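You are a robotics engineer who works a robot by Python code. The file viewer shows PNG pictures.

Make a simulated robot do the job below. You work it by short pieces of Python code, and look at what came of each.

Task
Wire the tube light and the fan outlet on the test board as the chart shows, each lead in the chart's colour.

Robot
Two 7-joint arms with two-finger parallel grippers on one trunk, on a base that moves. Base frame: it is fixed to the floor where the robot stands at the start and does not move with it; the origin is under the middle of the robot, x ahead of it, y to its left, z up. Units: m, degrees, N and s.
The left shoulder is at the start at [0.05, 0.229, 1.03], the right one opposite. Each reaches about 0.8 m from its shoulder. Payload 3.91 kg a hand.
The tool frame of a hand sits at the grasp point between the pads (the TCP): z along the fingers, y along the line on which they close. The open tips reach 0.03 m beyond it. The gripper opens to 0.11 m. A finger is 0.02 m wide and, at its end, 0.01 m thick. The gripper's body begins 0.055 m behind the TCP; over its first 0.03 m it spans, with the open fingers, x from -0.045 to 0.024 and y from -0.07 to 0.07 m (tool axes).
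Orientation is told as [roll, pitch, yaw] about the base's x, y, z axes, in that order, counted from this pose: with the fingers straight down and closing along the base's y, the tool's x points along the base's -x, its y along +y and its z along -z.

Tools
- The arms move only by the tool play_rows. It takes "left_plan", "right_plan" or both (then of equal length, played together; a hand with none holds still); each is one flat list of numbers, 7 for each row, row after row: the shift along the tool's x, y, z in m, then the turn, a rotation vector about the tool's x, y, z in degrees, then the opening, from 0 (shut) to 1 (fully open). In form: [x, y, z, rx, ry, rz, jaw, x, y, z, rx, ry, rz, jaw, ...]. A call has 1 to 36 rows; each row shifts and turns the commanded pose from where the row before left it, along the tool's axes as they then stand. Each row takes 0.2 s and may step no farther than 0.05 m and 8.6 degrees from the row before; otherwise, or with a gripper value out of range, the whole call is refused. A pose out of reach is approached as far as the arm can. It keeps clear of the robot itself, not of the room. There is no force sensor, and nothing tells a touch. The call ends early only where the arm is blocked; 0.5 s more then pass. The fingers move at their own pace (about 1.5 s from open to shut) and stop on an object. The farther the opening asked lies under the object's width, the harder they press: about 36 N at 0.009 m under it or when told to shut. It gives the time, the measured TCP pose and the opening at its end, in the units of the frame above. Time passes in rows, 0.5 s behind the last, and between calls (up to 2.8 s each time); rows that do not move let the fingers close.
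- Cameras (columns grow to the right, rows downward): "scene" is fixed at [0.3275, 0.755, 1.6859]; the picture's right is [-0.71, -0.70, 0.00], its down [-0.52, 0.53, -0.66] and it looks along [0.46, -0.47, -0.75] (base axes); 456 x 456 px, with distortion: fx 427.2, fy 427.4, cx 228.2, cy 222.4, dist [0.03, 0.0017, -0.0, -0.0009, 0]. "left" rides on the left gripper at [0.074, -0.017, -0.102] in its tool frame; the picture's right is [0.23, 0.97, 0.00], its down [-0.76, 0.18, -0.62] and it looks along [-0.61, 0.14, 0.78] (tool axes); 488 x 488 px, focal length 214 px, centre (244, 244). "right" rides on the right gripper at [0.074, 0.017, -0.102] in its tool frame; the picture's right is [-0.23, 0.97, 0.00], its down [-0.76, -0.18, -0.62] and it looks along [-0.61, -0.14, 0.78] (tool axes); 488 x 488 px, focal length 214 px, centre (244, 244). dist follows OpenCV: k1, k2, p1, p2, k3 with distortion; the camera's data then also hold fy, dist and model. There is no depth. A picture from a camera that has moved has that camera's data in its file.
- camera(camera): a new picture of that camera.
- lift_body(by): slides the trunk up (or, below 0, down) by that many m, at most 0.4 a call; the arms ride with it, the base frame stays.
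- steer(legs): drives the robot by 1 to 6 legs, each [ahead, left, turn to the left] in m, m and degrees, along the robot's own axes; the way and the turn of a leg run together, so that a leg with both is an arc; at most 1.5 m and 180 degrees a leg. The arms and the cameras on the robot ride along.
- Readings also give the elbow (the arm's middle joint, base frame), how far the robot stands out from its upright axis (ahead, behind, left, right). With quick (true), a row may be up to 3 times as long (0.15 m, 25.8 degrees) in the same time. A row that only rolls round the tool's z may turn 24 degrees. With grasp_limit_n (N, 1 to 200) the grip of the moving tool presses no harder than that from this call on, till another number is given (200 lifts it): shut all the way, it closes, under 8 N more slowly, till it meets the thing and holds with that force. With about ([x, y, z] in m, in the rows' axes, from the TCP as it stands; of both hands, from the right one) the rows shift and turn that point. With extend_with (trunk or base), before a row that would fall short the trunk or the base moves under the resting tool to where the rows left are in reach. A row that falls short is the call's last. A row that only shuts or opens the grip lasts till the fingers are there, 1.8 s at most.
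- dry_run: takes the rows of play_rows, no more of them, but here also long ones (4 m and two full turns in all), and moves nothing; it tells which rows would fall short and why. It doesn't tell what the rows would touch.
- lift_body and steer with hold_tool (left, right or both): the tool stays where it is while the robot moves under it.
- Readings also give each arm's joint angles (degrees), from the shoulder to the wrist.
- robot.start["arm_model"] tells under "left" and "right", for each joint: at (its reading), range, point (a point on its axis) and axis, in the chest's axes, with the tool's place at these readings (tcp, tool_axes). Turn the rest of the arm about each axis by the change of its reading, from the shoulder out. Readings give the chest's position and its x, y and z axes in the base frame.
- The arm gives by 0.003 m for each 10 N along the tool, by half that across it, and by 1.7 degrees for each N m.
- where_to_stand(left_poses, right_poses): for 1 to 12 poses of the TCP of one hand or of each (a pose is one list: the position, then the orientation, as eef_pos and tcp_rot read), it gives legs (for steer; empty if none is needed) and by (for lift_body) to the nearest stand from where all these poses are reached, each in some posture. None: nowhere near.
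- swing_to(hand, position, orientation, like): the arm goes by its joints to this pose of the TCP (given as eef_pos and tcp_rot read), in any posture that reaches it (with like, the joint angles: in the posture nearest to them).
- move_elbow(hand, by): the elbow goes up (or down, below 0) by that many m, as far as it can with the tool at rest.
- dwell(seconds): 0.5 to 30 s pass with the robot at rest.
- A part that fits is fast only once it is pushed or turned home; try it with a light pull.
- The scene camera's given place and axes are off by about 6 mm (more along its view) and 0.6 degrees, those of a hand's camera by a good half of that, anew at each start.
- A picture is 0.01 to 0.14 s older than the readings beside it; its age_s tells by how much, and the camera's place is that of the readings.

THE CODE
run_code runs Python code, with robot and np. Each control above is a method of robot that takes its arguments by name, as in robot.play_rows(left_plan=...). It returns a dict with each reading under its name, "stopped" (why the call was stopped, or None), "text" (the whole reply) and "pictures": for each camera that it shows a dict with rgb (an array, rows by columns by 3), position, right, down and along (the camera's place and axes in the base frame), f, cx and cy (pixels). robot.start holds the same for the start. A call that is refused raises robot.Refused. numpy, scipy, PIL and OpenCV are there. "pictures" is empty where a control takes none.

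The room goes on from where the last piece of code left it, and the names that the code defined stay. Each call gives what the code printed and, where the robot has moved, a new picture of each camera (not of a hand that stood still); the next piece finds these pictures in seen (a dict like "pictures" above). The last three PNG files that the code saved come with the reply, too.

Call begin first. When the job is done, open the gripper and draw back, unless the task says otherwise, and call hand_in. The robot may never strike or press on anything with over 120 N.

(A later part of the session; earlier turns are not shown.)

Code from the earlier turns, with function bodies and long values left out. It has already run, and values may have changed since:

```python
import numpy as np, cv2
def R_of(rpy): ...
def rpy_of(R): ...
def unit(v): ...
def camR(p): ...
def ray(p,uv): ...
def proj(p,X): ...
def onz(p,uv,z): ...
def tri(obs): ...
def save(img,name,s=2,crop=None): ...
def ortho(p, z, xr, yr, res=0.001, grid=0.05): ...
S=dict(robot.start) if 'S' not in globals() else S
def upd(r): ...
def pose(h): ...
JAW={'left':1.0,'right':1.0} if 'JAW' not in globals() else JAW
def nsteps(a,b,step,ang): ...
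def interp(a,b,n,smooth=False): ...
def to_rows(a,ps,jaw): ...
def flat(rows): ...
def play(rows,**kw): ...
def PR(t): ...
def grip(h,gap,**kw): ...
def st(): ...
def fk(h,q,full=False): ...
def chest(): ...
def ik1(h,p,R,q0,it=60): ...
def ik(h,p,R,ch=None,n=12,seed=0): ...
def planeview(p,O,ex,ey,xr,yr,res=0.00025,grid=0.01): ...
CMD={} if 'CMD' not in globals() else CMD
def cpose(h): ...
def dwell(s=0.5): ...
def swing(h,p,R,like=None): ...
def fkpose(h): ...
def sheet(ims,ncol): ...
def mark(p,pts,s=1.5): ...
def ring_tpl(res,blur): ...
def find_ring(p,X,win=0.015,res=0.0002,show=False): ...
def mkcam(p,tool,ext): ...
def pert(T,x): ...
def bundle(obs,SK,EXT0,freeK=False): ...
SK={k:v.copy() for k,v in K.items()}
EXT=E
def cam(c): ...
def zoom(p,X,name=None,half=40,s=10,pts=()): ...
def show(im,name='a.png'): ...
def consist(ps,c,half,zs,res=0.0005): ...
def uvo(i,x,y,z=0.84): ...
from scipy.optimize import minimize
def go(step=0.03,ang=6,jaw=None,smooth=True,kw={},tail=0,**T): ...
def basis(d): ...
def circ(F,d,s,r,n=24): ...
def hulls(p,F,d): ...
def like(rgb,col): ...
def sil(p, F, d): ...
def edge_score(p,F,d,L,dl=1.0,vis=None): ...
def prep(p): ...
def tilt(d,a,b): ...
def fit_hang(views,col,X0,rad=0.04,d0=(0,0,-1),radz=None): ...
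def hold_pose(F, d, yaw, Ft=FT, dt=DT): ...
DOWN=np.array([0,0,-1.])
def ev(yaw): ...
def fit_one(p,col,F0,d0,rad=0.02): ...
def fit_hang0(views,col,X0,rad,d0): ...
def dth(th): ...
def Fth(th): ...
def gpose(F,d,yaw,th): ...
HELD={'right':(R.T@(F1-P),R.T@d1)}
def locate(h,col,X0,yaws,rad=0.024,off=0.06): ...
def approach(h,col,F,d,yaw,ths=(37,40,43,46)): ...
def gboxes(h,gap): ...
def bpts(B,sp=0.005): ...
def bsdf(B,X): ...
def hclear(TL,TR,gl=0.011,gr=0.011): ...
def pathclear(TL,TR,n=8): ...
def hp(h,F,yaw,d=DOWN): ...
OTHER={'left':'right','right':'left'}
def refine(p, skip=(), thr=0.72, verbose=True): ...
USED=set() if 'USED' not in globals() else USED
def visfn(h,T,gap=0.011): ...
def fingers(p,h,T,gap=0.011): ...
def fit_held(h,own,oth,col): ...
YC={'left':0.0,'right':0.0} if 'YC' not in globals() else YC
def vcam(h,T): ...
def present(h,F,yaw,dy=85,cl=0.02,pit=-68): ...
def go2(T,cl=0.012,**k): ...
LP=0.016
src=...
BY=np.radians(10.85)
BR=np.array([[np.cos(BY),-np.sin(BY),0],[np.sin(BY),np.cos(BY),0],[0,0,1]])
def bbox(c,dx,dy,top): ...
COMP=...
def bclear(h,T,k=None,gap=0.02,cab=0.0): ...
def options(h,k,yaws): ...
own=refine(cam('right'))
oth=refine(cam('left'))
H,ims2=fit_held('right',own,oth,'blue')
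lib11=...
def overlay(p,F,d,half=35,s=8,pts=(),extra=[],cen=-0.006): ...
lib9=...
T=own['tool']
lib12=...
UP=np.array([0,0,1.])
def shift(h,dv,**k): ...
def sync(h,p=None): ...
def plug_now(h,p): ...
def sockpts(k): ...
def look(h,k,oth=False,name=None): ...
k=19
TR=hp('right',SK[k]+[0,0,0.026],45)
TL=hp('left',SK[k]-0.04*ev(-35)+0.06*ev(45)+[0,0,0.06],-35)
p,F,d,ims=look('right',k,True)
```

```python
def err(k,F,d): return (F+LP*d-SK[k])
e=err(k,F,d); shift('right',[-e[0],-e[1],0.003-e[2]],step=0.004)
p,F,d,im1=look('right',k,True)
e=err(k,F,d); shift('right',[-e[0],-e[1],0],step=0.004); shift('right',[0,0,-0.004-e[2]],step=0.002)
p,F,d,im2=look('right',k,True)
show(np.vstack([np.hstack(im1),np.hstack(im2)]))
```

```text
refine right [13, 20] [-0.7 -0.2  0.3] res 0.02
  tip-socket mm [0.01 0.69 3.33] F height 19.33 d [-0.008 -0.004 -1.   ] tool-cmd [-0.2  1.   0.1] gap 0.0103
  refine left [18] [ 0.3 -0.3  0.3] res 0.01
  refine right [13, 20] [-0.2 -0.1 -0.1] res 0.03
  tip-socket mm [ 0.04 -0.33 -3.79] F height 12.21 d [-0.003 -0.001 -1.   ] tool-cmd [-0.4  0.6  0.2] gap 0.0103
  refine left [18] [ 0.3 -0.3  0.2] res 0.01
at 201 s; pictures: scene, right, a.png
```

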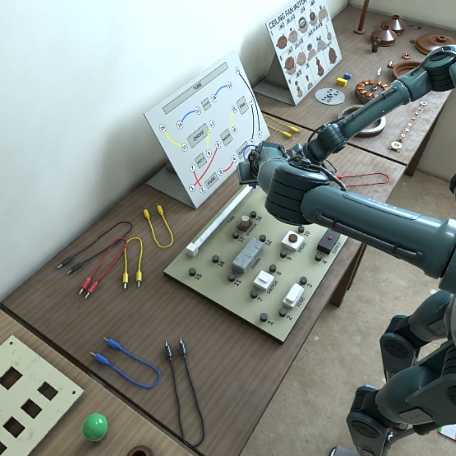

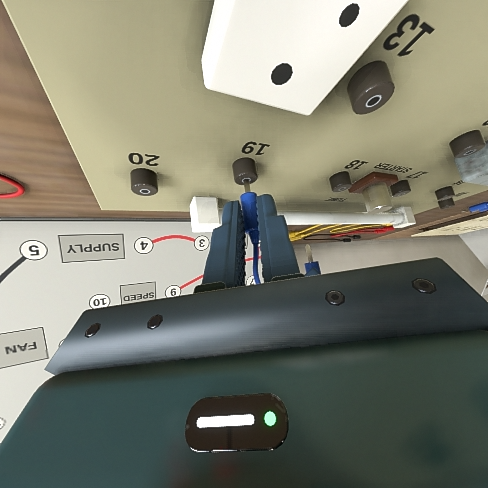

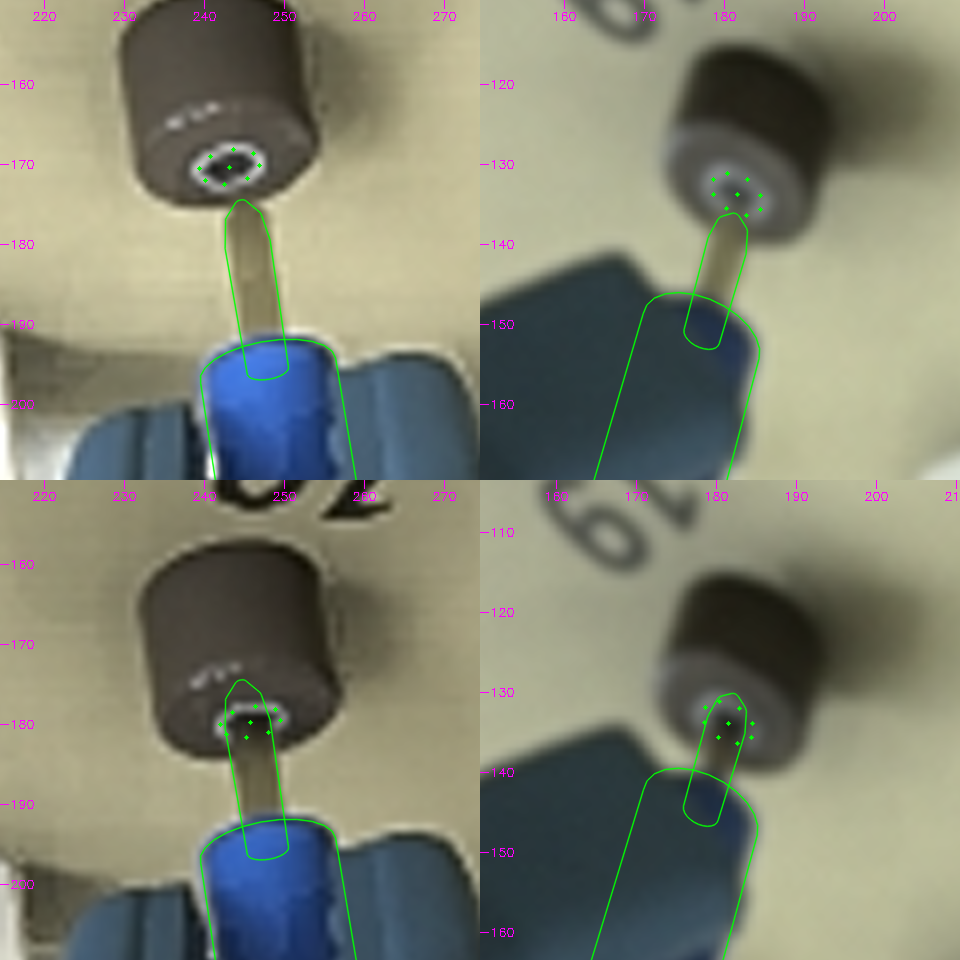

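```python
rows_=[]
for dz in(0.006,0.005,0.003):
    shift('right',[0,0,-dz],step=0.002); p,F,d,im=look('right',k,True); rows_.append(np.vstack(im))
show(np.hstack(rows_))
```

```text
refine right [13] [-0.4 -0.1 -0.3] res 0.01
  tip-socket mm [-0.1  -0.8  -8.92] F height 7.08 d [-0.003 -0.001 -1.   ] tool-cmd [-0.5  0.1  1.1] gap 0.0103
  refine left [18] [0.3 0.3 0.1] res 0.01
  refine right [13] [ 0.2 -0.   0.1] res 0.0
  tip-socket mm [  0.22   0.36 -11.64] F height 4.36 d [ 0.001  0.003 -1.   ] tool-cmd [-0.4  1.   3.3] gap 0.0103
  refine left [18] [0.2 0.1 0.1] res 0.01
  refine right [13] [-0.1  0.1  0.1] res 0.0
  tip-socket mm [  0.03  -0.21 -14.78] F height 1.22 d [-0.     0.003 -1.   ] tool-cmd [-0.5  0.4  3.1] gap 0.0103
  refine left [18] [0.2 0.2 0.1] res 0.01
at 205 s; pictures: scene, right, a.png
```

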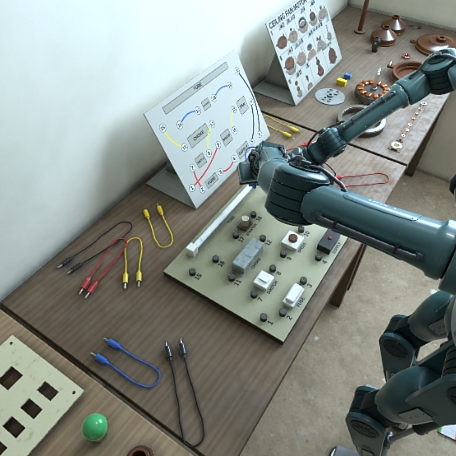

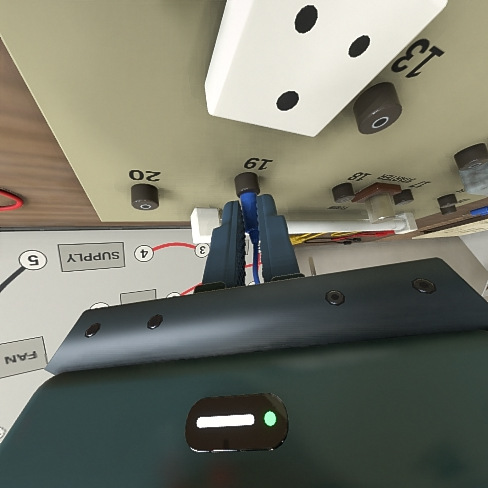

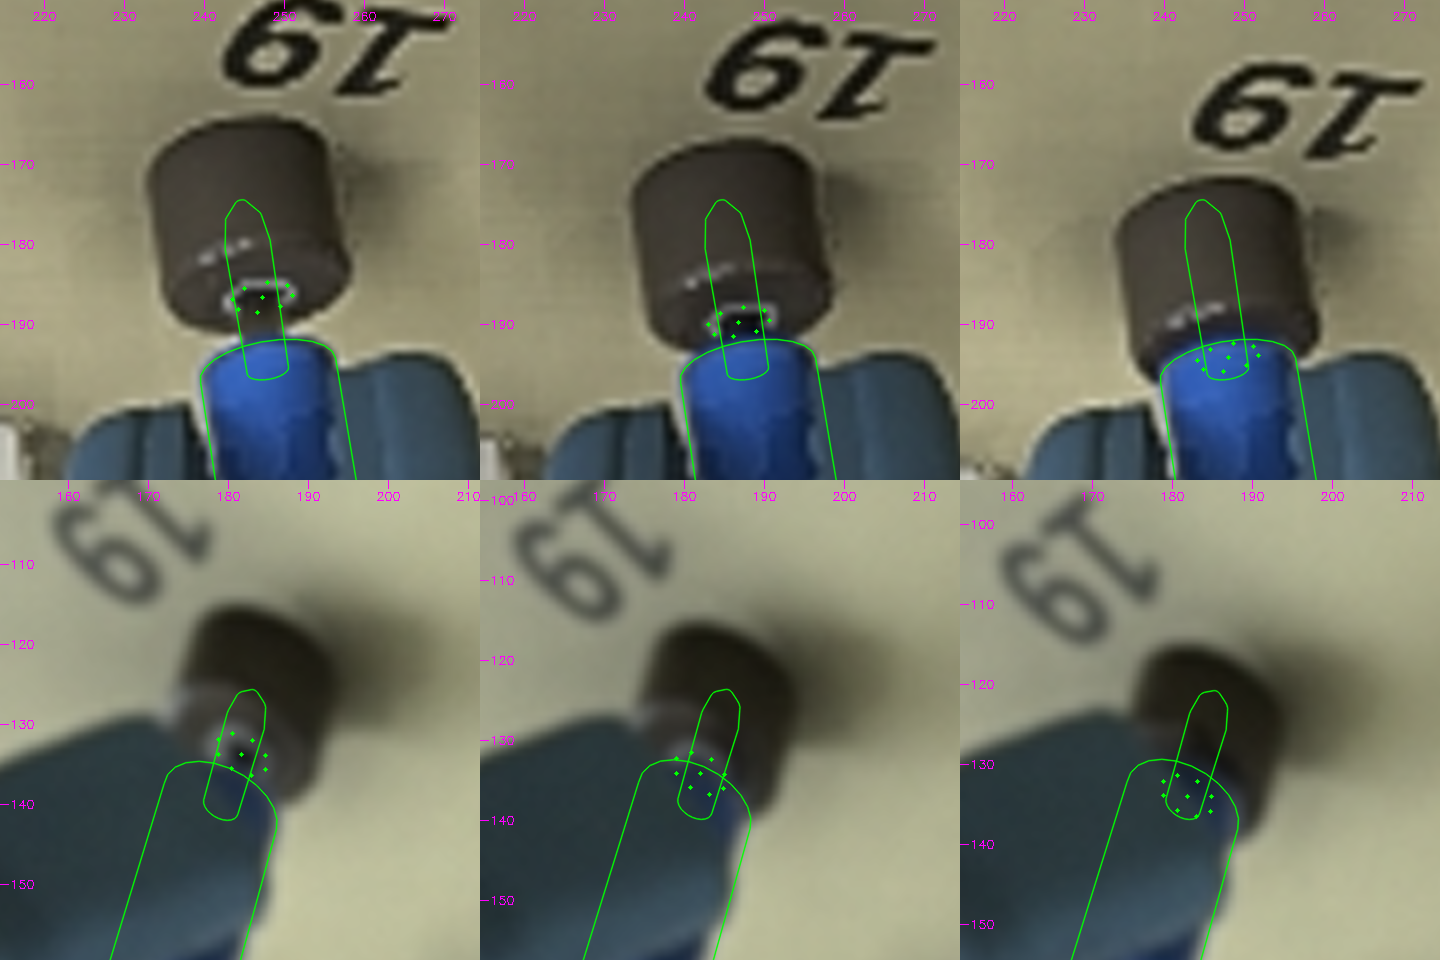

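```python
lib12+=r'''
def push(h,dv,step=0.002):
    P,R=cpose(h); t=(P+np.array(dv,float),R); n=nsteps(cpose(h),t,step,6)
    r=play({h:to_rows(cpose(h),interp(cpose(h),t,n),JAW[h])}); CMD[h]=t
    if r.get('stopped') or 'out of reach' in r['text']:
        print(r['text'].split('elbow')[-1][:400]); CMD.pop(h); raise RuntimeError('push stopped')
'''
open('lib12.py','w').write(lib12); exec(lib12)
rows_=[]
for dz in(0.0025,-0.006):
    push('right',[0,0,-dz]); p,F,d,im=look('right',k,True); rows_.append(np.vstack(im))
show(np.hstack(rows_))
```

```text
refine right [13] [-0.3  0.1  0.1] res 0.01
  tip-socket mm [  0.04  -0.13 -15.98] F height 0.02 d [ 0.001  0.004 -1.   ] tool-cmd [-0.6  0.5  4.4] gap 0.0103
  refine left [18] [0.2 0.3 0. ] res 0.01
  refine right [13] [0.2 0.1 0.4] res 0.01
  tip-socket mm [  0.1    0.2  -16.18] F height -0.18 d [-0.004 -0.001 -1.   ] tool-cmd [-0.3  1.1 -1.7] gap 0.0103
  refine left [18] [ 0.3 -0.2  0.2] res 0.01
at 207 s; pictures: scene, a.png
```

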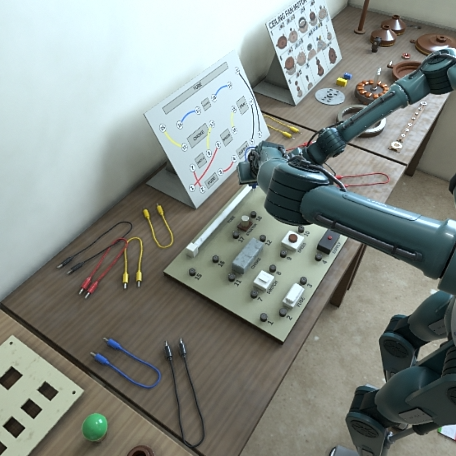

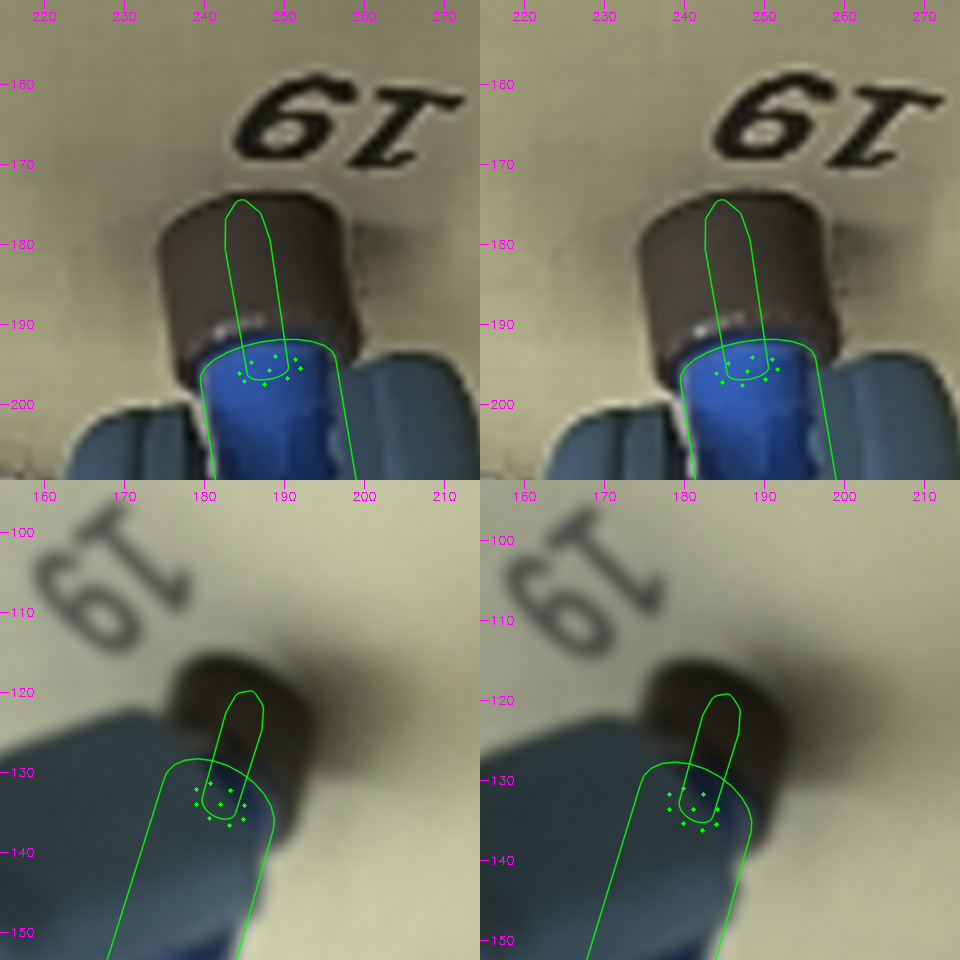

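```python
lib12+=r'''
def release(h,k,yaw,gap=0.022):
    grip(h,gap); USED.add(k); HELD.pop(h)
    shift(h,-0.025*ev(yaw)+[0,0,0.015],step=0.012)
    shift(h,-0.035*ev(yaw)+[0,0,0.045],step=0.02)
'''
open('lib12.py','w').write(lib12); exec(lib12)
push('right',[0,0,-0.0017]); release('right',19,45)
k=18
go2({'left':hp('left',SK[k]+[0,0,0.05],-25)},step=0.015)
go2({'left':hp('left',SK[k]+[0,0,0.024],-25)},step=0.01)
Ro=R_of([0,-40,65]); To=(SK[k]-0.2*ev(65)+0.03*ev(-25)+[0,0,0.125]-Ro@EXT['right'][0],Ro); print(To[0],hclear(cpose('left'),To,0.011,0.022))
go2({'right':To})
p,F,d,ims=look('left',k,True); show(np.hstack(ims)); st()
```

```text
[0.8386 0.0367 0.9262] 0.029361187276881275
  refine left [13, 17] [ 0.1  0.1 -0.4] res 0.01
  tip-socket mm [-0.13 -1.27  7.98] F height 23.98 d [-0.     0.002 -1.   ] tool-cmd [-0.1 -1.3 -0. ] gap 0.0104
  refine right [12, 13, 20] [-0.1  0.4  0.1] res 0.07
left [0.8263 0.1316 0.89  ] [0.1, -32.1, -25.3] 0.0104 [84.4, 4.9, -125.3, 70.0, 66.2, -29.4, 52.5] elb [0.5759, 0.3605, 1.224]
right [0.8379 0.0362 0.927 ] [0.1, -39.7, 64.7] 0.0226 [84.5, 38.0, -117.8, 85.1, 98.6, -19.3, -14.2] elb [0.6393, -0.2836, 1.2309]
base [0.2696, 0.061, 10.5] chest [0.2661, 0.0597, 1.2633] out [0.593, 0.295, 0.311, 0.479] t 215.0
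at 215 s; pictures: scene, right, left, a.png
```

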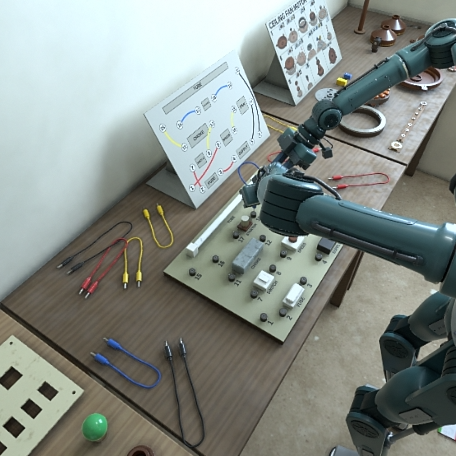

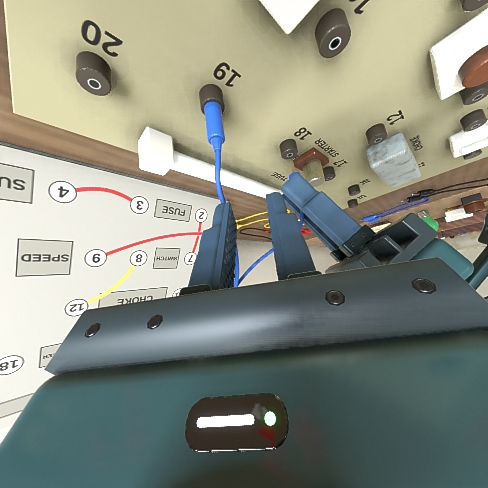

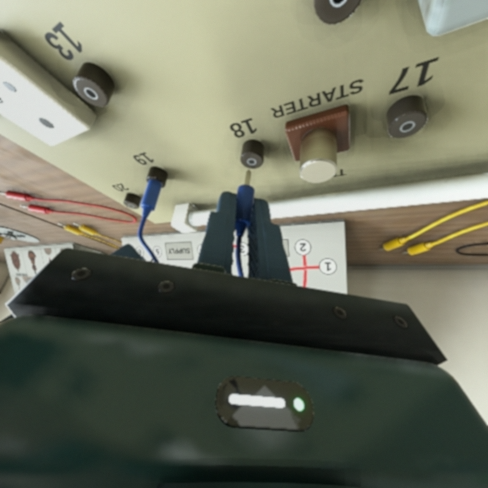

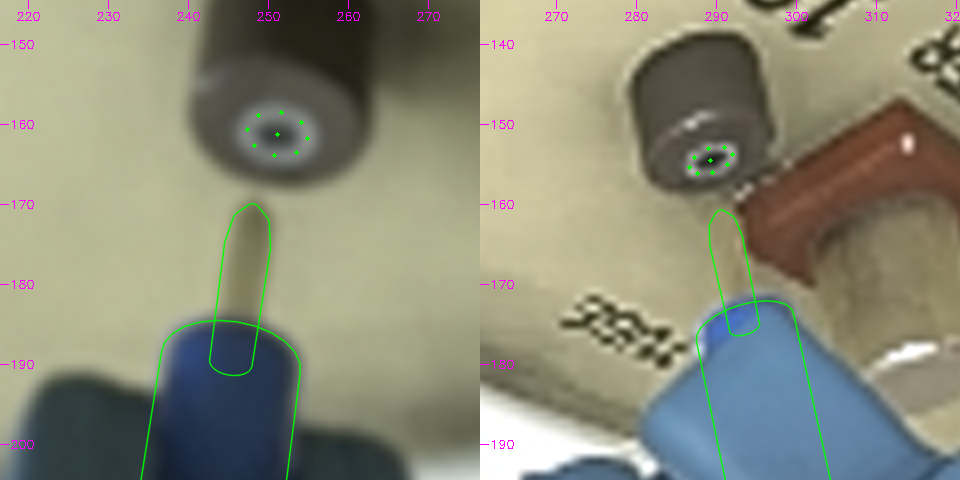

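```python
lib12+=r'''
def err(k,F,d): return (F+LP*d-SK[k])
def meas(h,k):
    dwell(0.5); p=refine(cam(h),skip=(k,),verbose=False); F,d=plug_now(h,p); dz=p['tool'][0][2]-cpose(h)[0][2]
    return p,F,d,dz
def insert(h,k):
    ims=[]; ov=lambda p,F,d: ims.append(overlay(p,F,d,26,6,pts=sockpts(k),cen=0.008))
    p,F,d,dz=meas(h,k); e=err(k,F,d)
    for it in range(3):
        push(h,[-e[0],-e[1],0.003-e[2]],0.004); p,F,d,dz0=meas(h,k); e=err(k,F,d); print('  align',(e*1000).round(2),list(p['rings']))
        if np.hypot(*e[:2])<0.0008: break
    ov(p,F,d)
    push(h,[-0.7*e[0],-0.7*e[1],0]); push(h,[0,0,-0.004-e[2]]); p,F,d,dz=meas(h,k); e=err(k,F,d); print('  enter',(e*1000).round(2),'give',round((dz-dz0)*1000,1)); ov(p,F,d)
    if dz-dz0>0.0016:
        push(h,[0,0,0.01]); show(np.hstack(ims)); raise RuntimeError('pin met the rim')
    push(h,[0,0,-0.008]); p,F,d,dz=meas(h,k); print('  mid',(err(k,F,d)*1000).round(2),'give',round((dz-dz0)*1000,1))
    if dz-dz0>0.005:
        ov(p,F,d); push(h,[0,0,0.004]); show(np.hstack(ims)); raise RuntimeError('pin blocked')
    for it in range(3):
        hgt=F[2]-SK[k][2]; give=dz-dz0
        push(h,[0,0,-np.clip(hgt+0.005-give,0.0005,0.01)]); p,F,d,dz=meas(h,k); print('  seat height',round((F[2]-SK[k][2])*1000,2),'give',round((dz-dz0)*1000,1))
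        if F[2]-SK[k][2]<0.0005 and dz-dz0>0.0041: break
    ov(p,F,d); h0=F[2]
    push(h,[0,0,dz-dz0+0.0013]); p,F,d,dz=meas(h,k); print('  pull: height',round((F[2]-SK[k][2])*1000,2),'give',round((dz-dz0)*1000,1),'gap',S[h+'_finger_gap']); ov(p,F,d)
    push(h,[0,0,-0.0013])
    return ims
'''
open('lib12.py','w').write(lib12); exec(lib12)
ims=insert('left',18); show(np.hstack(ims))
```

```text
align [0.02 0.48 3.23] [13, 17]
  enter [ 0.02 -0.27 -3.39] give 0.6
  mid [ 0.13 -0.23 -9.62] give 2.3
  seat height 0.13 give 5.1
  pull: height 0.11 give -1.3 gap 0.0104
at 224 s; pictures: scene, left, a.png
```

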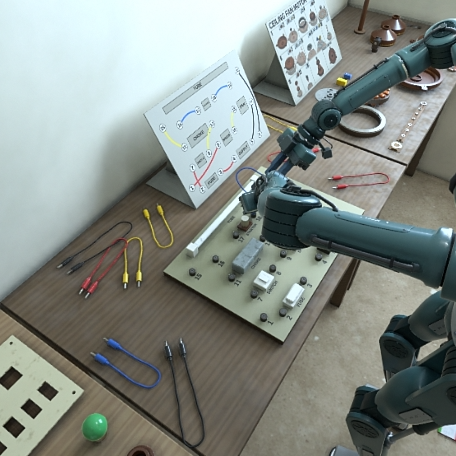

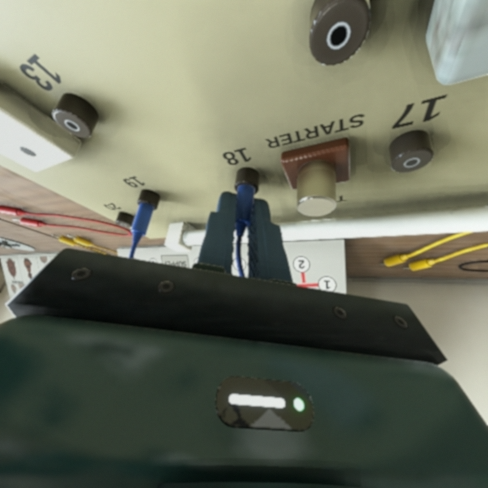

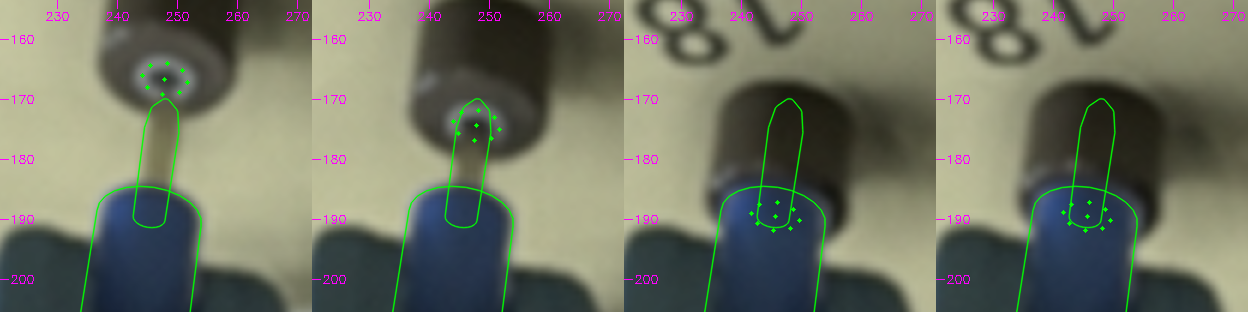

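```python
release('left',18,-25)
go2({'left':([0.72,0.25,1.0],[0,-25,-20]),'right':([0.76,-0.06,1.0],[0,-30,50])})
vb=cam('right')
go2({'left':([0.82,0.50,0.98],[0,-15,10]),'right':([0.85,-0.2,0.98],[0,-15,10])}); dwell(0.5)
vL=cam('left'); vR=cam('right'); st()
show(np.hstack([ortho(vL,0.8055,(0.68,1.14),(0.24,0.74),0.0006,0.05),ortho(vR,0.8055,(0.68,1.14),(-0.38,0.0),0.0006,0.05)]))
save(vb['rgb'][:290][::-1,::-1],'b.png',2)
```

```text
left [0.8194 0.499  0.9802] [0.0, -14.9, 9.6] 0.0225 [92.5, 38.0, -117.9, 61.0, 99.7, -54.1, 21.2] elb [0.4916, 0.5176, 1.2719]
right [ 0.8504 -0.1986  0.9802] [0.1, -14.5, 10.1] 0.0226 [98.5, 57.7, -121.0, 90.0, 85.9, -54.1, 35.2] elb [0.582, -0.3738, 1.2859]
base [0.2696, 0.061, 10.5] chest [0.267, 0.0598, 1.2681] out [0.654, 0.295, 0.475, 0.551] t 231.6
at 232 s; pictures: scene, right, left, a.png, b.png
```

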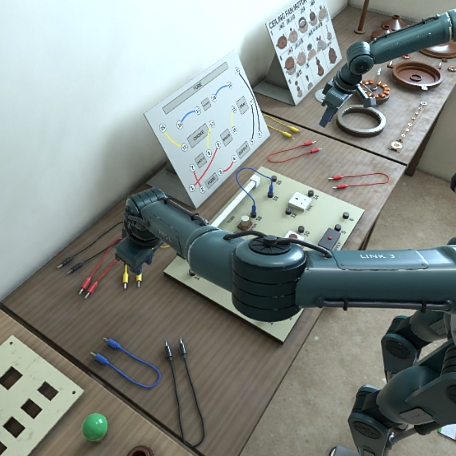

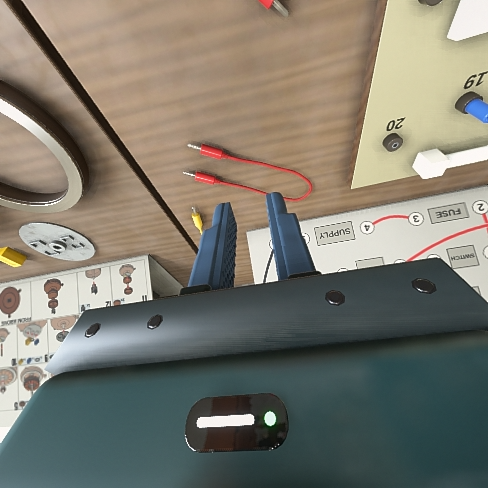

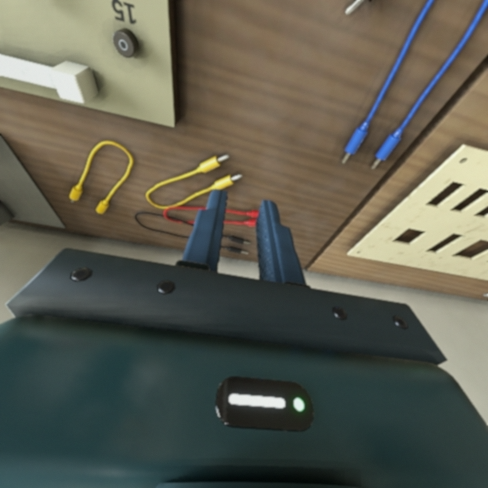

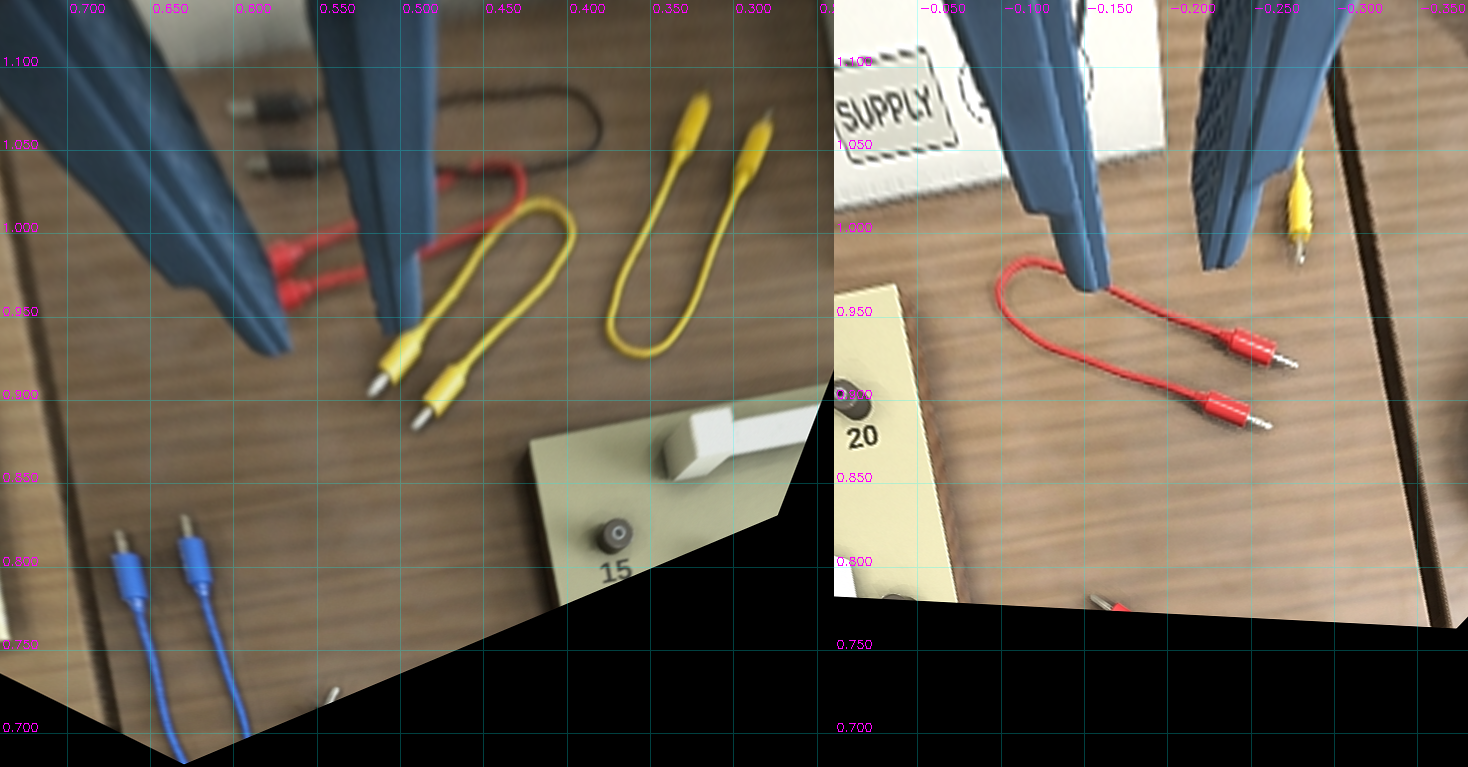

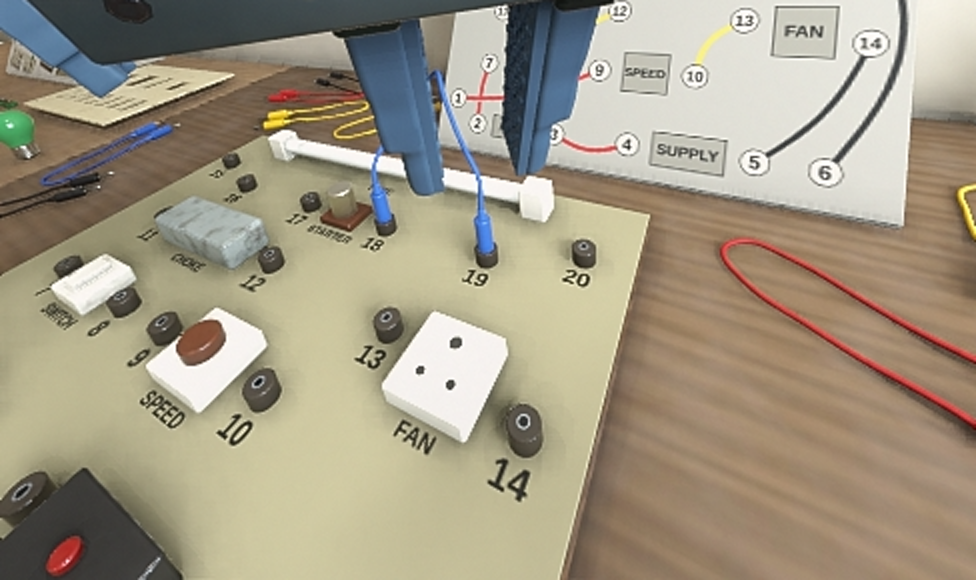

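```python
lib13=r'''
ZT=0.80; ZA=0.8058
def pickpose(C,yaw,pitch=0,up=0):
    R=R_of([0,pitch,yaw]); a=abs(np.radians(pitch))
    hz=ZT+0.0015+0.01*np.sin(a)          # height of the tip's middle
    sx=-np.sign(pitch)*min(0.004,0.02*np.sin(a))
    P=np.array([C[0],C[1],0.])-R@np.array([sx,0,0.027]); P[2]=hz-(R@np.array([0,0,0.03]))[2]+up
    return P,R
def fit_flat(p,col,C,ang):
    L=like(p['rgb'],col); prep(p); best=None
    def un(x):
        d=ev(ang+x[2]*4); return np.array([C[0]+x[0]*.001,C[1]+x[1]*.001,ZA])+0.0125*d,d
    c=sorted([(-edge_score(p,*un([a,b,t]),L,2.5),(a,b,t)) for a in range(-8,9,2) for b in range(-8,9,2) for t in(-2,0,2)])[:2]
    for _,x in c:
        x=np.array(x,float)
        for dl in(2,1):
            s=minimize(lambda y:-edge_score(p,*un(y),L,dl),x,method='Nelder-Mead',options=dict(initial_simplex=x+np.r_[np.zeros((1,3)),np.eye(3)*dl*0.5],xatol=0.03,fatol=0.02)); x=s.x
        if best is None or s.fun<best.fun: best=s
    F,d=un(best.x); print('flat',F-0.0125*d,round(ang+best.x[2]*4,1),round(-best.fun,1))
    return F-0.0125*d,ang+best.x[2]*4,overlay(p,F,d,40,6)
def lift(by,**k):
    r=upd(robot.lift_body(by=by,**k))
    if not k.get('hold_tool'): CMD.clear()
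    return r
def trunk(z,hold='both'):
    by=z-S['chest position'][2]
    if abs(by)>0.015: return lift(by,hold_tool=hold) if hold else lift(by)
'''
open('lib13.py','w').write(lib13); exec(lib13)
go2({'right':([0.70,-0.15,1.03],[0,-30,50])})
trunk(1.17)
Cp,ang=np.array([0.802,0.623]),13
print(ik('left',*pickpose(Cp,ang,-20),n=1))
JAW['left']=0.026/0.11
go2({'left':pickpose(Cp,ang,-20,0.05)}); dwell(0.5)
v=cam('left'); Cp,ang,im=fit_flat(v,'blue',Cp,ang); show(im); st()
```

```text
[(43.0, array([ 68.,  44., -79.,  45.,  81., -56.,   3.]), array([0.452, 0.533, 1.089]))]
flat [0.803  0.6225 0.8058] 13.6 26.4
left [0.7972 0.6201 0.884 ] [0.3, -20.0, 12.8] 0.0262 [87.8, 47.0, -112.0, 51.5, 101.7, -50.9, 5.8] elb [0.4554, 0.5441, 1.158]
right [ 0.7003 -0.1482  1.0323] [0.1, -29.8, 49.8] 0.0226 [110.8, 87.1, -106.0, 130.9, 91.5, -63.3, 5.2] elb [0.4499, -0.4515, 1.1775]
base [0.2696, 0.061, 10.5] chest [0.2663, 0.06, 1.1735] out [0.648, 0.295, 0.51, 0.601] t 238.2
at 238 s; pictures: scene, right, left, a.png
```

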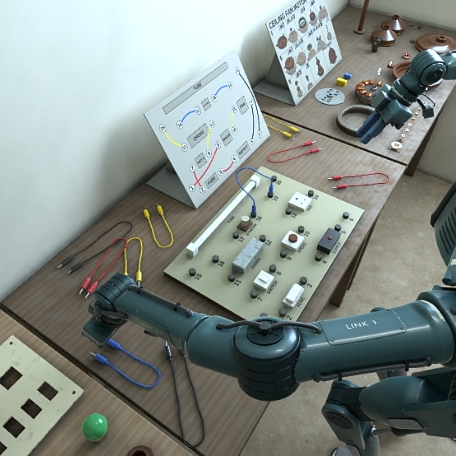

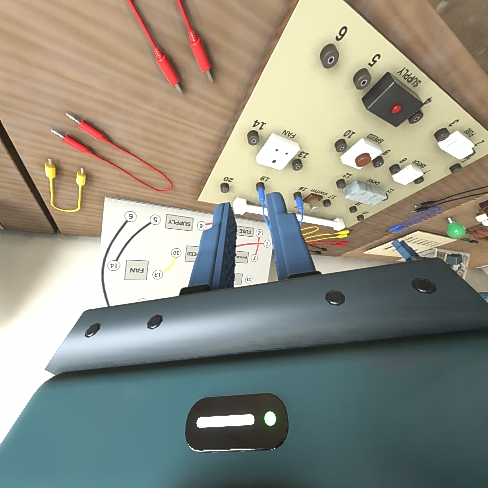

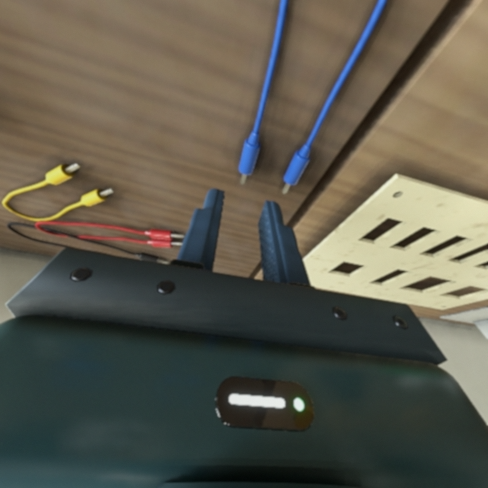

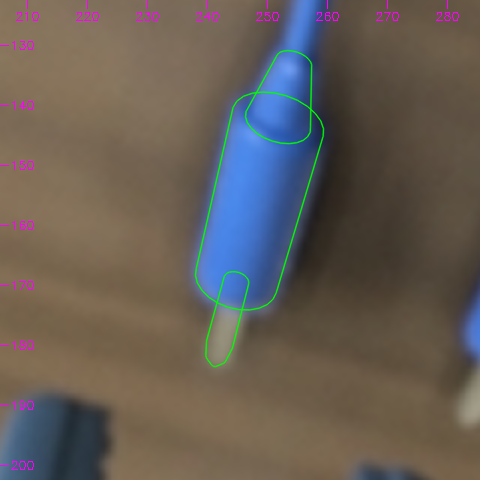

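```python
lib13+=r'''
def grab(h,v,Cp,yaw,pitch):
    sync(h,v)
    go(step=0.012,**{h:pickpose(Cp,yaw,pitch,0.01)}); go(step=0.005,tail=1,**{h:pickpose(Cp,yaw,pitch)})
    grip(h,0.0); g=S[h+'_finger_gap']; print('gap',g)
    if not 0.0085<g<0.013: raise RuntimeError('bad grip')
    shift(h,[0,0,0.05],step=0.015)
def fit_any(vs,col,X0,rad,radz=None):
    best=None
    for d0 in [DOWN]+[unit(DOWN+0.7*ev(a)) for a in range(0,360,90)]:
        F,d,sc=fit_hang(vs,col,X0,rad,d0,radz)
        if best is None or sc[1]>best[2][1]: best=(F,d,sc)
    return best
def locate(h,col,X0,yaws,rad=0.024,off=0.06,radz=None,gap=0.07,up=0.015):
    vs=[]; JAW[h]=gap/0.11
    for yaw in yaws:
        go2({h:hold_pose(X0-off*ev(yaw)+[0,0,up],DOWN,yaw)}); dwell(0.8); vs.append(cam(h))
    F,d,sc=fit_any(vs,col,X0,rad,radz); print('hang',F,d,sc,'tilt %.0f toward %.0f'%(np.degrees(np.arccos(-d[2])),np.degrees(np.arctan2(d[1],d[0]))))
    global VS; VS=vs
    return F,d,[overlay(v,F,d,30,6) for v in vs]
'''
open('lib13.py','w').write(lib13); exec(lib13)
grab('left',v,Cp,ang,-20)
go2({'left':([0.77,0.61,1.02],[0,-35,13])},step=0.025)
go2({'left':([0.74,0.55,1.20],[0,-60,0])},step=0.025)
trunk(1.27)
go2({'left':([0.74,0.42,1.33],[0,-70,-25])},step=0.025)
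go2({'left':([0.72,0.18,1.33],[0,-70,-50])},step=0.025); dwell(1.0)
F,d,ims=locate('right','blue',np.array([0.725,0.17,1.04]),(95,50),0.04,0.09,gap=0.11,up=0.03); show(np.hstack(ims)); st()
```

```text
gap 0.0103
hang [0.7214 0.1947 1.0353] [ 0.1345 -0.013  -0.9908] (np.float64(0.93), np.float64(35.5)) tilt 8 toward -6
left [0.721  0.1815 1.3331] [-0.8, -70.2, -49.4] 0.0103 [119.4, 50.4, -101.2, 116.5, 102.1, -22.4, 10.6] elb [0.4159, 0.5505, 1.3773]
right [0.6611 0.093  1.1057] [0.1, -34.8, 49.9] 0.1099 [106.2, 36.5, -109.6, 131.4, 60.5, -56.3, 67.3] elb [0.6401, -0.2779, 1.3414]
base [0.2696, 0.061, 10.5] chest [0.2658, 0.0598, 1.2772] out [0.498, 0.295, 0.519, 0.464] t 261.2
at 261 s; pictures: scene, right, left, a.png
```

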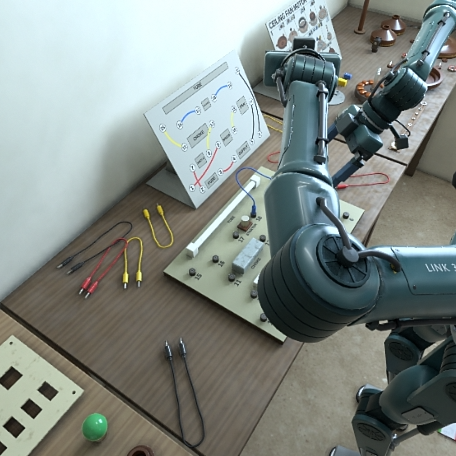

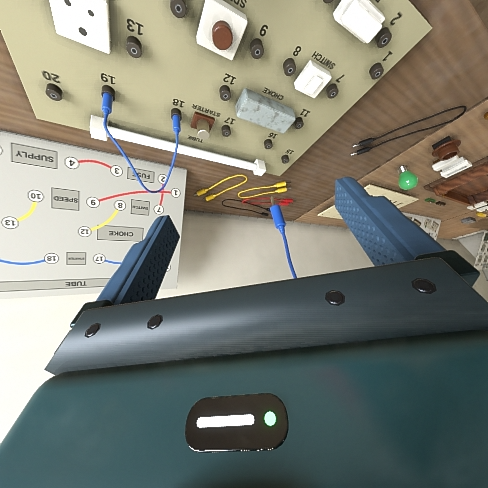

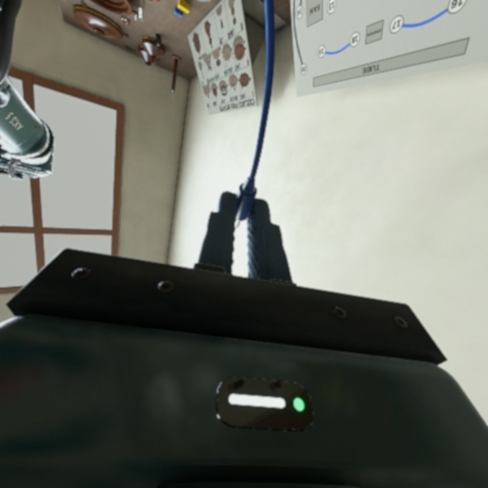

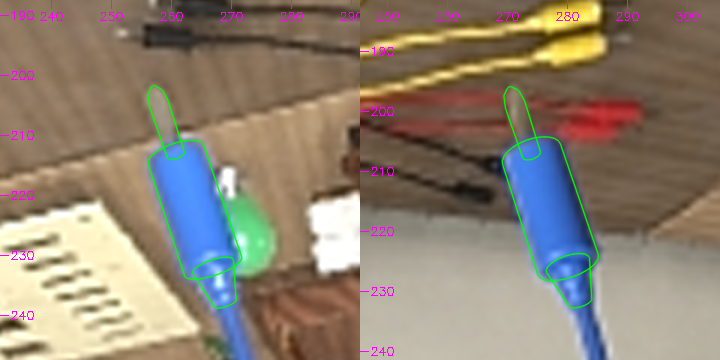

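```python
lib13+=r'''
def airgrab(h,col,F,d,yaw,ths=(34,38,42),tol=3.0):
    JAW[h]=0.045/0.11; sync(h)
    go2({h:gpose(F-0.05*ev(yaw),d,yaw,ths[0])}); ims=[]
    for th in ths:
        go2({h:gpose(F,d,yaw,th)},step=0.012,ang=3); dwell(1.0)
        v=cam(h); F1,d1,sc=fit_one(v,col,F,d); dv=(F1-F)*1000; print('th',th,'disp',dv.round(1),d1.round(3),sc); ims=[overlay(v,F1,d1,30,6)]
        if np.linalg.norm(dv)<tol: break
    else:
        show(np.hstack(ims)); raise RuntimeError('plug displaced')
    grip(h,0.0); g=S[h+'_finger_gap']; P,R=v['tool']; a,b=R.T@((F+F1)/2-P),R.T@d; a[1]=YC[h]; b[1]=0; HELD[h]=(a,unit(b))
    print('gap',g,a,np.degrees(np.arctan2(b[0],b[2])).round(1))
    v=cam(h); ims.append(overlay(v,*plug_now(h,v),30,6))
    if not 0.0085<g<0.013: show(np.hstack(ims)); raise RuntimeError('bad grip')
    return ims
YC={'left':-0.0006,'right':0.0007}
'''
open('lib13.py','w').write(lib13); exec(lib13)
ims=airgrab('right','blue',F,d,45); show(np.hstack(ims)); st()
```

```text
th 34 disp [4.5 2.7 0. ] [ 0.127 -0.018 -0.992] (np.float64(1.0), np.float64(40.0))
th 38 disp [2.  2.2 0. ] [ 0.148  0.009 -0.989] (np.float64(1.0), np.float64(38.6))
th 42 disp [3.8 3.6 0. ] [ 0.18   0.035 -0.983] (np.float64(1.0), np.float64(41.6))
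Traceback (most recent call last):
  File "code51", line 20, in <module>
    ims=airgrab('right','blue',F,d,45); show(np.hstack(ims)); st()
RuntimeError: plug displaced
at 268 s; pictures: scene, right, a.png
```

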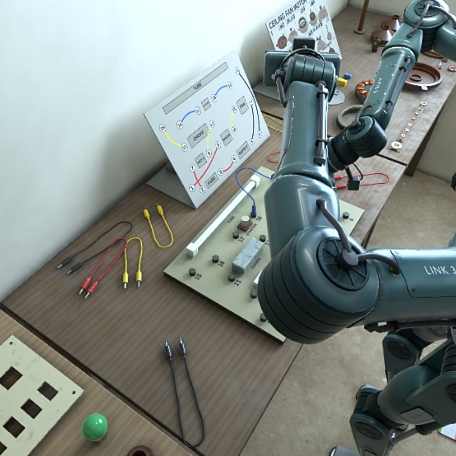

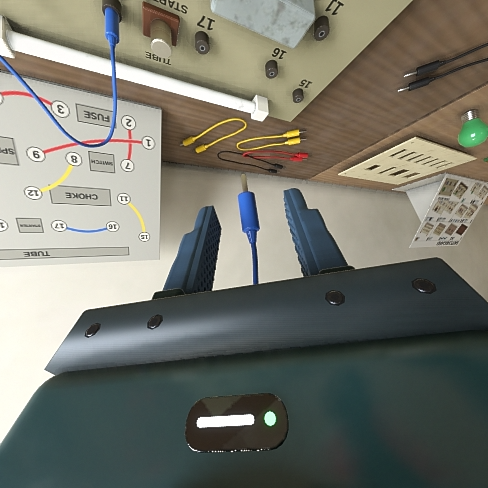

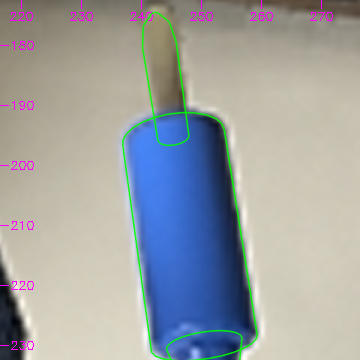

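```python
lib14=r'''
def fit_one(p,col,F0,d0,rad=0.02):
    F,d,sc=fit_hang0([p],col,F0,rad,d0)
    L=like(p['rgb'],col); prep(p); w=unit(F-p['position']); a,b=basis(w)
    for dl in(2.0,1.0,0.8):
        def un(x):
            dd=tilt(d,x[2]*0.06,x[3]*0.06); return F-0.012*d+0.012*dd+(x[0]*a+x[1]*b+3*x[4]*w)*0.001,dd
        def f(x):
            G,dd=un(x); return -edge_score(p,G,dd,L,dl)+((dd-d0)**2).sum()/0.06**2+0.3*((G[2]-F0[2])*1000)**2
        s=minimize(f,np.zeros(5),method='Nelder-Mead',options=dict(initial_simplex=np.r_[np.zeros((1,5)),np.eye(5)*dl*0.6],xatol=0.02,fatol=0.005,maxfev=600))
        F,d=un(s.x)
    return F,d,(round(float(sc),2),round(float(-s.fun),1))
def airgrab(h,col,F,d,yaw,th=34,start=True,thmax=43):
    JAW[h]=0.045/0.11; sync(h); F0=F.copy()
    if start: go2({h:gpose(F-0.05*ev(yaw),d,yaw,th)})
    for it in range(6):
        go2({h:gpose(F,d,yaw,th)},step=0.012,ang=3); dwell(1.0)
        v=cam(h); F1,d1,sc=fit_one(v,col,F0,d); ims=[overlay(v,F1,d1,30,6)]
        T=v['tool']; a=T[1].T@(F1-T[0]); dv=(a-Fth(th))*1000; print('th',th,'in-hand off',dv.round(1),'moved',((F1-F0)*1000).round(1),sc)
        if np.hypot(dv[0],dv[2])<2.2 and abs(dv[1])<3.5: break
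        if (F1-F0)@ev(yaw)>0.0055 and th<thmax: th+=3; F=F0+0.3*(F1-F0)
        else: F=F+0.8*T[1]@dv/1000
    else:
        show(np.hstack(ims)); raise RuntimeError('plug displaced')
    grip(h,0.0); g=S[h+'_finger_gap']; b=T[1].T@unit(d+d1); a[1]=YC[h]; b[1]=0; HELD[h]=(a,unit(b))
    print('gap',g,a,np.degrees(np.arctan2(b[0],b[2])).round(1))
    v=cam(h); ims.append(overlay(v,*plug_now(h,v),30,6))
    if not 0.0085<g<0.013: show(np.hstack(ims)); raise RuntimeError('bad grip')
    return ims
'''
open('lib14.py','w').write(lib14); exec(lib14)
ims=airgrab('right','blue',F,d,45,34,start=False); show(np.hstack(ims)); st()
```

```text
th 34 in-hand off [-5.1 -0.3  5.6] moved [ 5.2  5.2 -1.1] (1.0, 37.8)
th 37 in-hand off [-1.7 -0.1  2.4] moved [ 2.9  3.3 -1.5] (1.0, 36.9)
th 37 in-hand off [-1.2 -0.3  1.4] moved [ 5.2  4.1 -1.2] (1.0, 35.1)
gap 0.0104 [0.0096 0.0007 0.0358] 37.5
left [0.7204 0.1833 1.3332] [-0.8, -70.2, -49.4] 0.0103 [119.4, 50.4, -101.3, 116.6, 101.9, -22.3, 10.7] elb [0.4169, 0.5528, 1.379]
right [0.7124 0.1901 1.0673] [-8.0, -41.9, 50.3] 0.0104 [97.4, 16.1, -110.8, 112.1, 43.8, -59.9, 78.5] elb [0.6657, -0.1678, 1.311]
base [0.2696, 0.0609, 10.5] chest [0.2654, 0.06, 1.2774] out [0.498, 0.295, 0.519, 0.357] t 274.5
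at 275 s; pictures: scene, right, a.png
```

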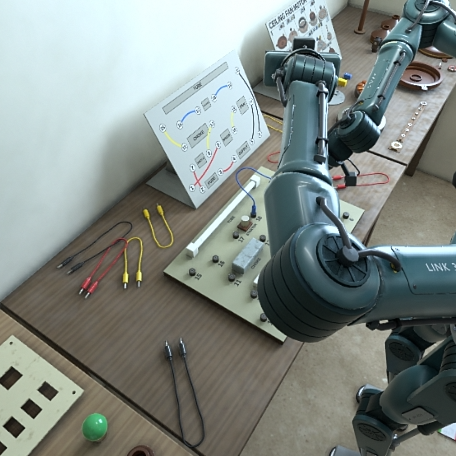

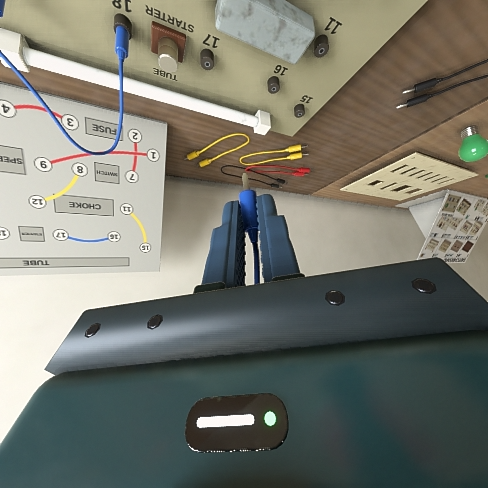

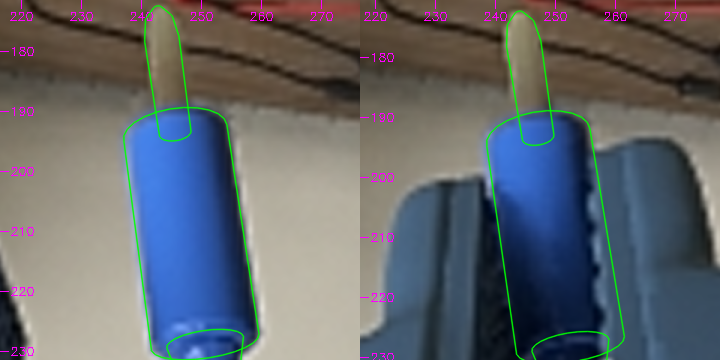

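```python
go2({'left':([0.75,0.27,1.29],[0,-60,-55]),'right':([0.72,0.12,1.14],[0,-30,60])})
go2({'left':([0.76,0.27,1.21],[0,-45,-55]),'right':([0.72,0.09,1.23],[0,-15,70])})
go2({'left':([0.76,0.25,1.17],[0,-35,-55]),'right':([0.72,0.09,1.28],[0,-12,70])})
grip('left',0.06)
go2({'left':([0.71,0.33,1.14],[0,-35,-55])})
go2({'right':([0.71,0.14,1.28],[0,-12,30])}); dwell(1.5)
F,d,ims=locate('left','blue',np.array([0.75,0.17,1.05]),(-85,-35),0.05,0.10,radz=0.03,gap=0.11,up=0.03); show(np.hstack(ims)); st()
```

```text
hang [0.7341 0.1776 1.0627] [ 0.4038  0.0403 -0.9139] (np.float64(0.55), np.float64(21.1)) tilt 24 toward 6
left [0.6604 0.2344 1.1174] [-0.2, -35.3, -35.2] 0.1094 [113.0, 49.8, -115.9, 129.4, 73.3, -45.4, 41.5] elb [0.4319, 0.5519, 1.3472]
right [0.7115 0.14   1.2784] [-0.1, -12.1, 30.4] 0.0104 [129.0, 15.0, -104.7, 89.2, 118.3, -80.5, 49.9] elb [0.6037, -0.1758, 1.4611]
base [0.2696, 0.0609, 10.5] chest [0.2669, 0.06, 1.2735] out [0.487, 0.295, 0.522, 0.354] t 288.9
at 289 s; pictures: scene, right, left, a.png
```

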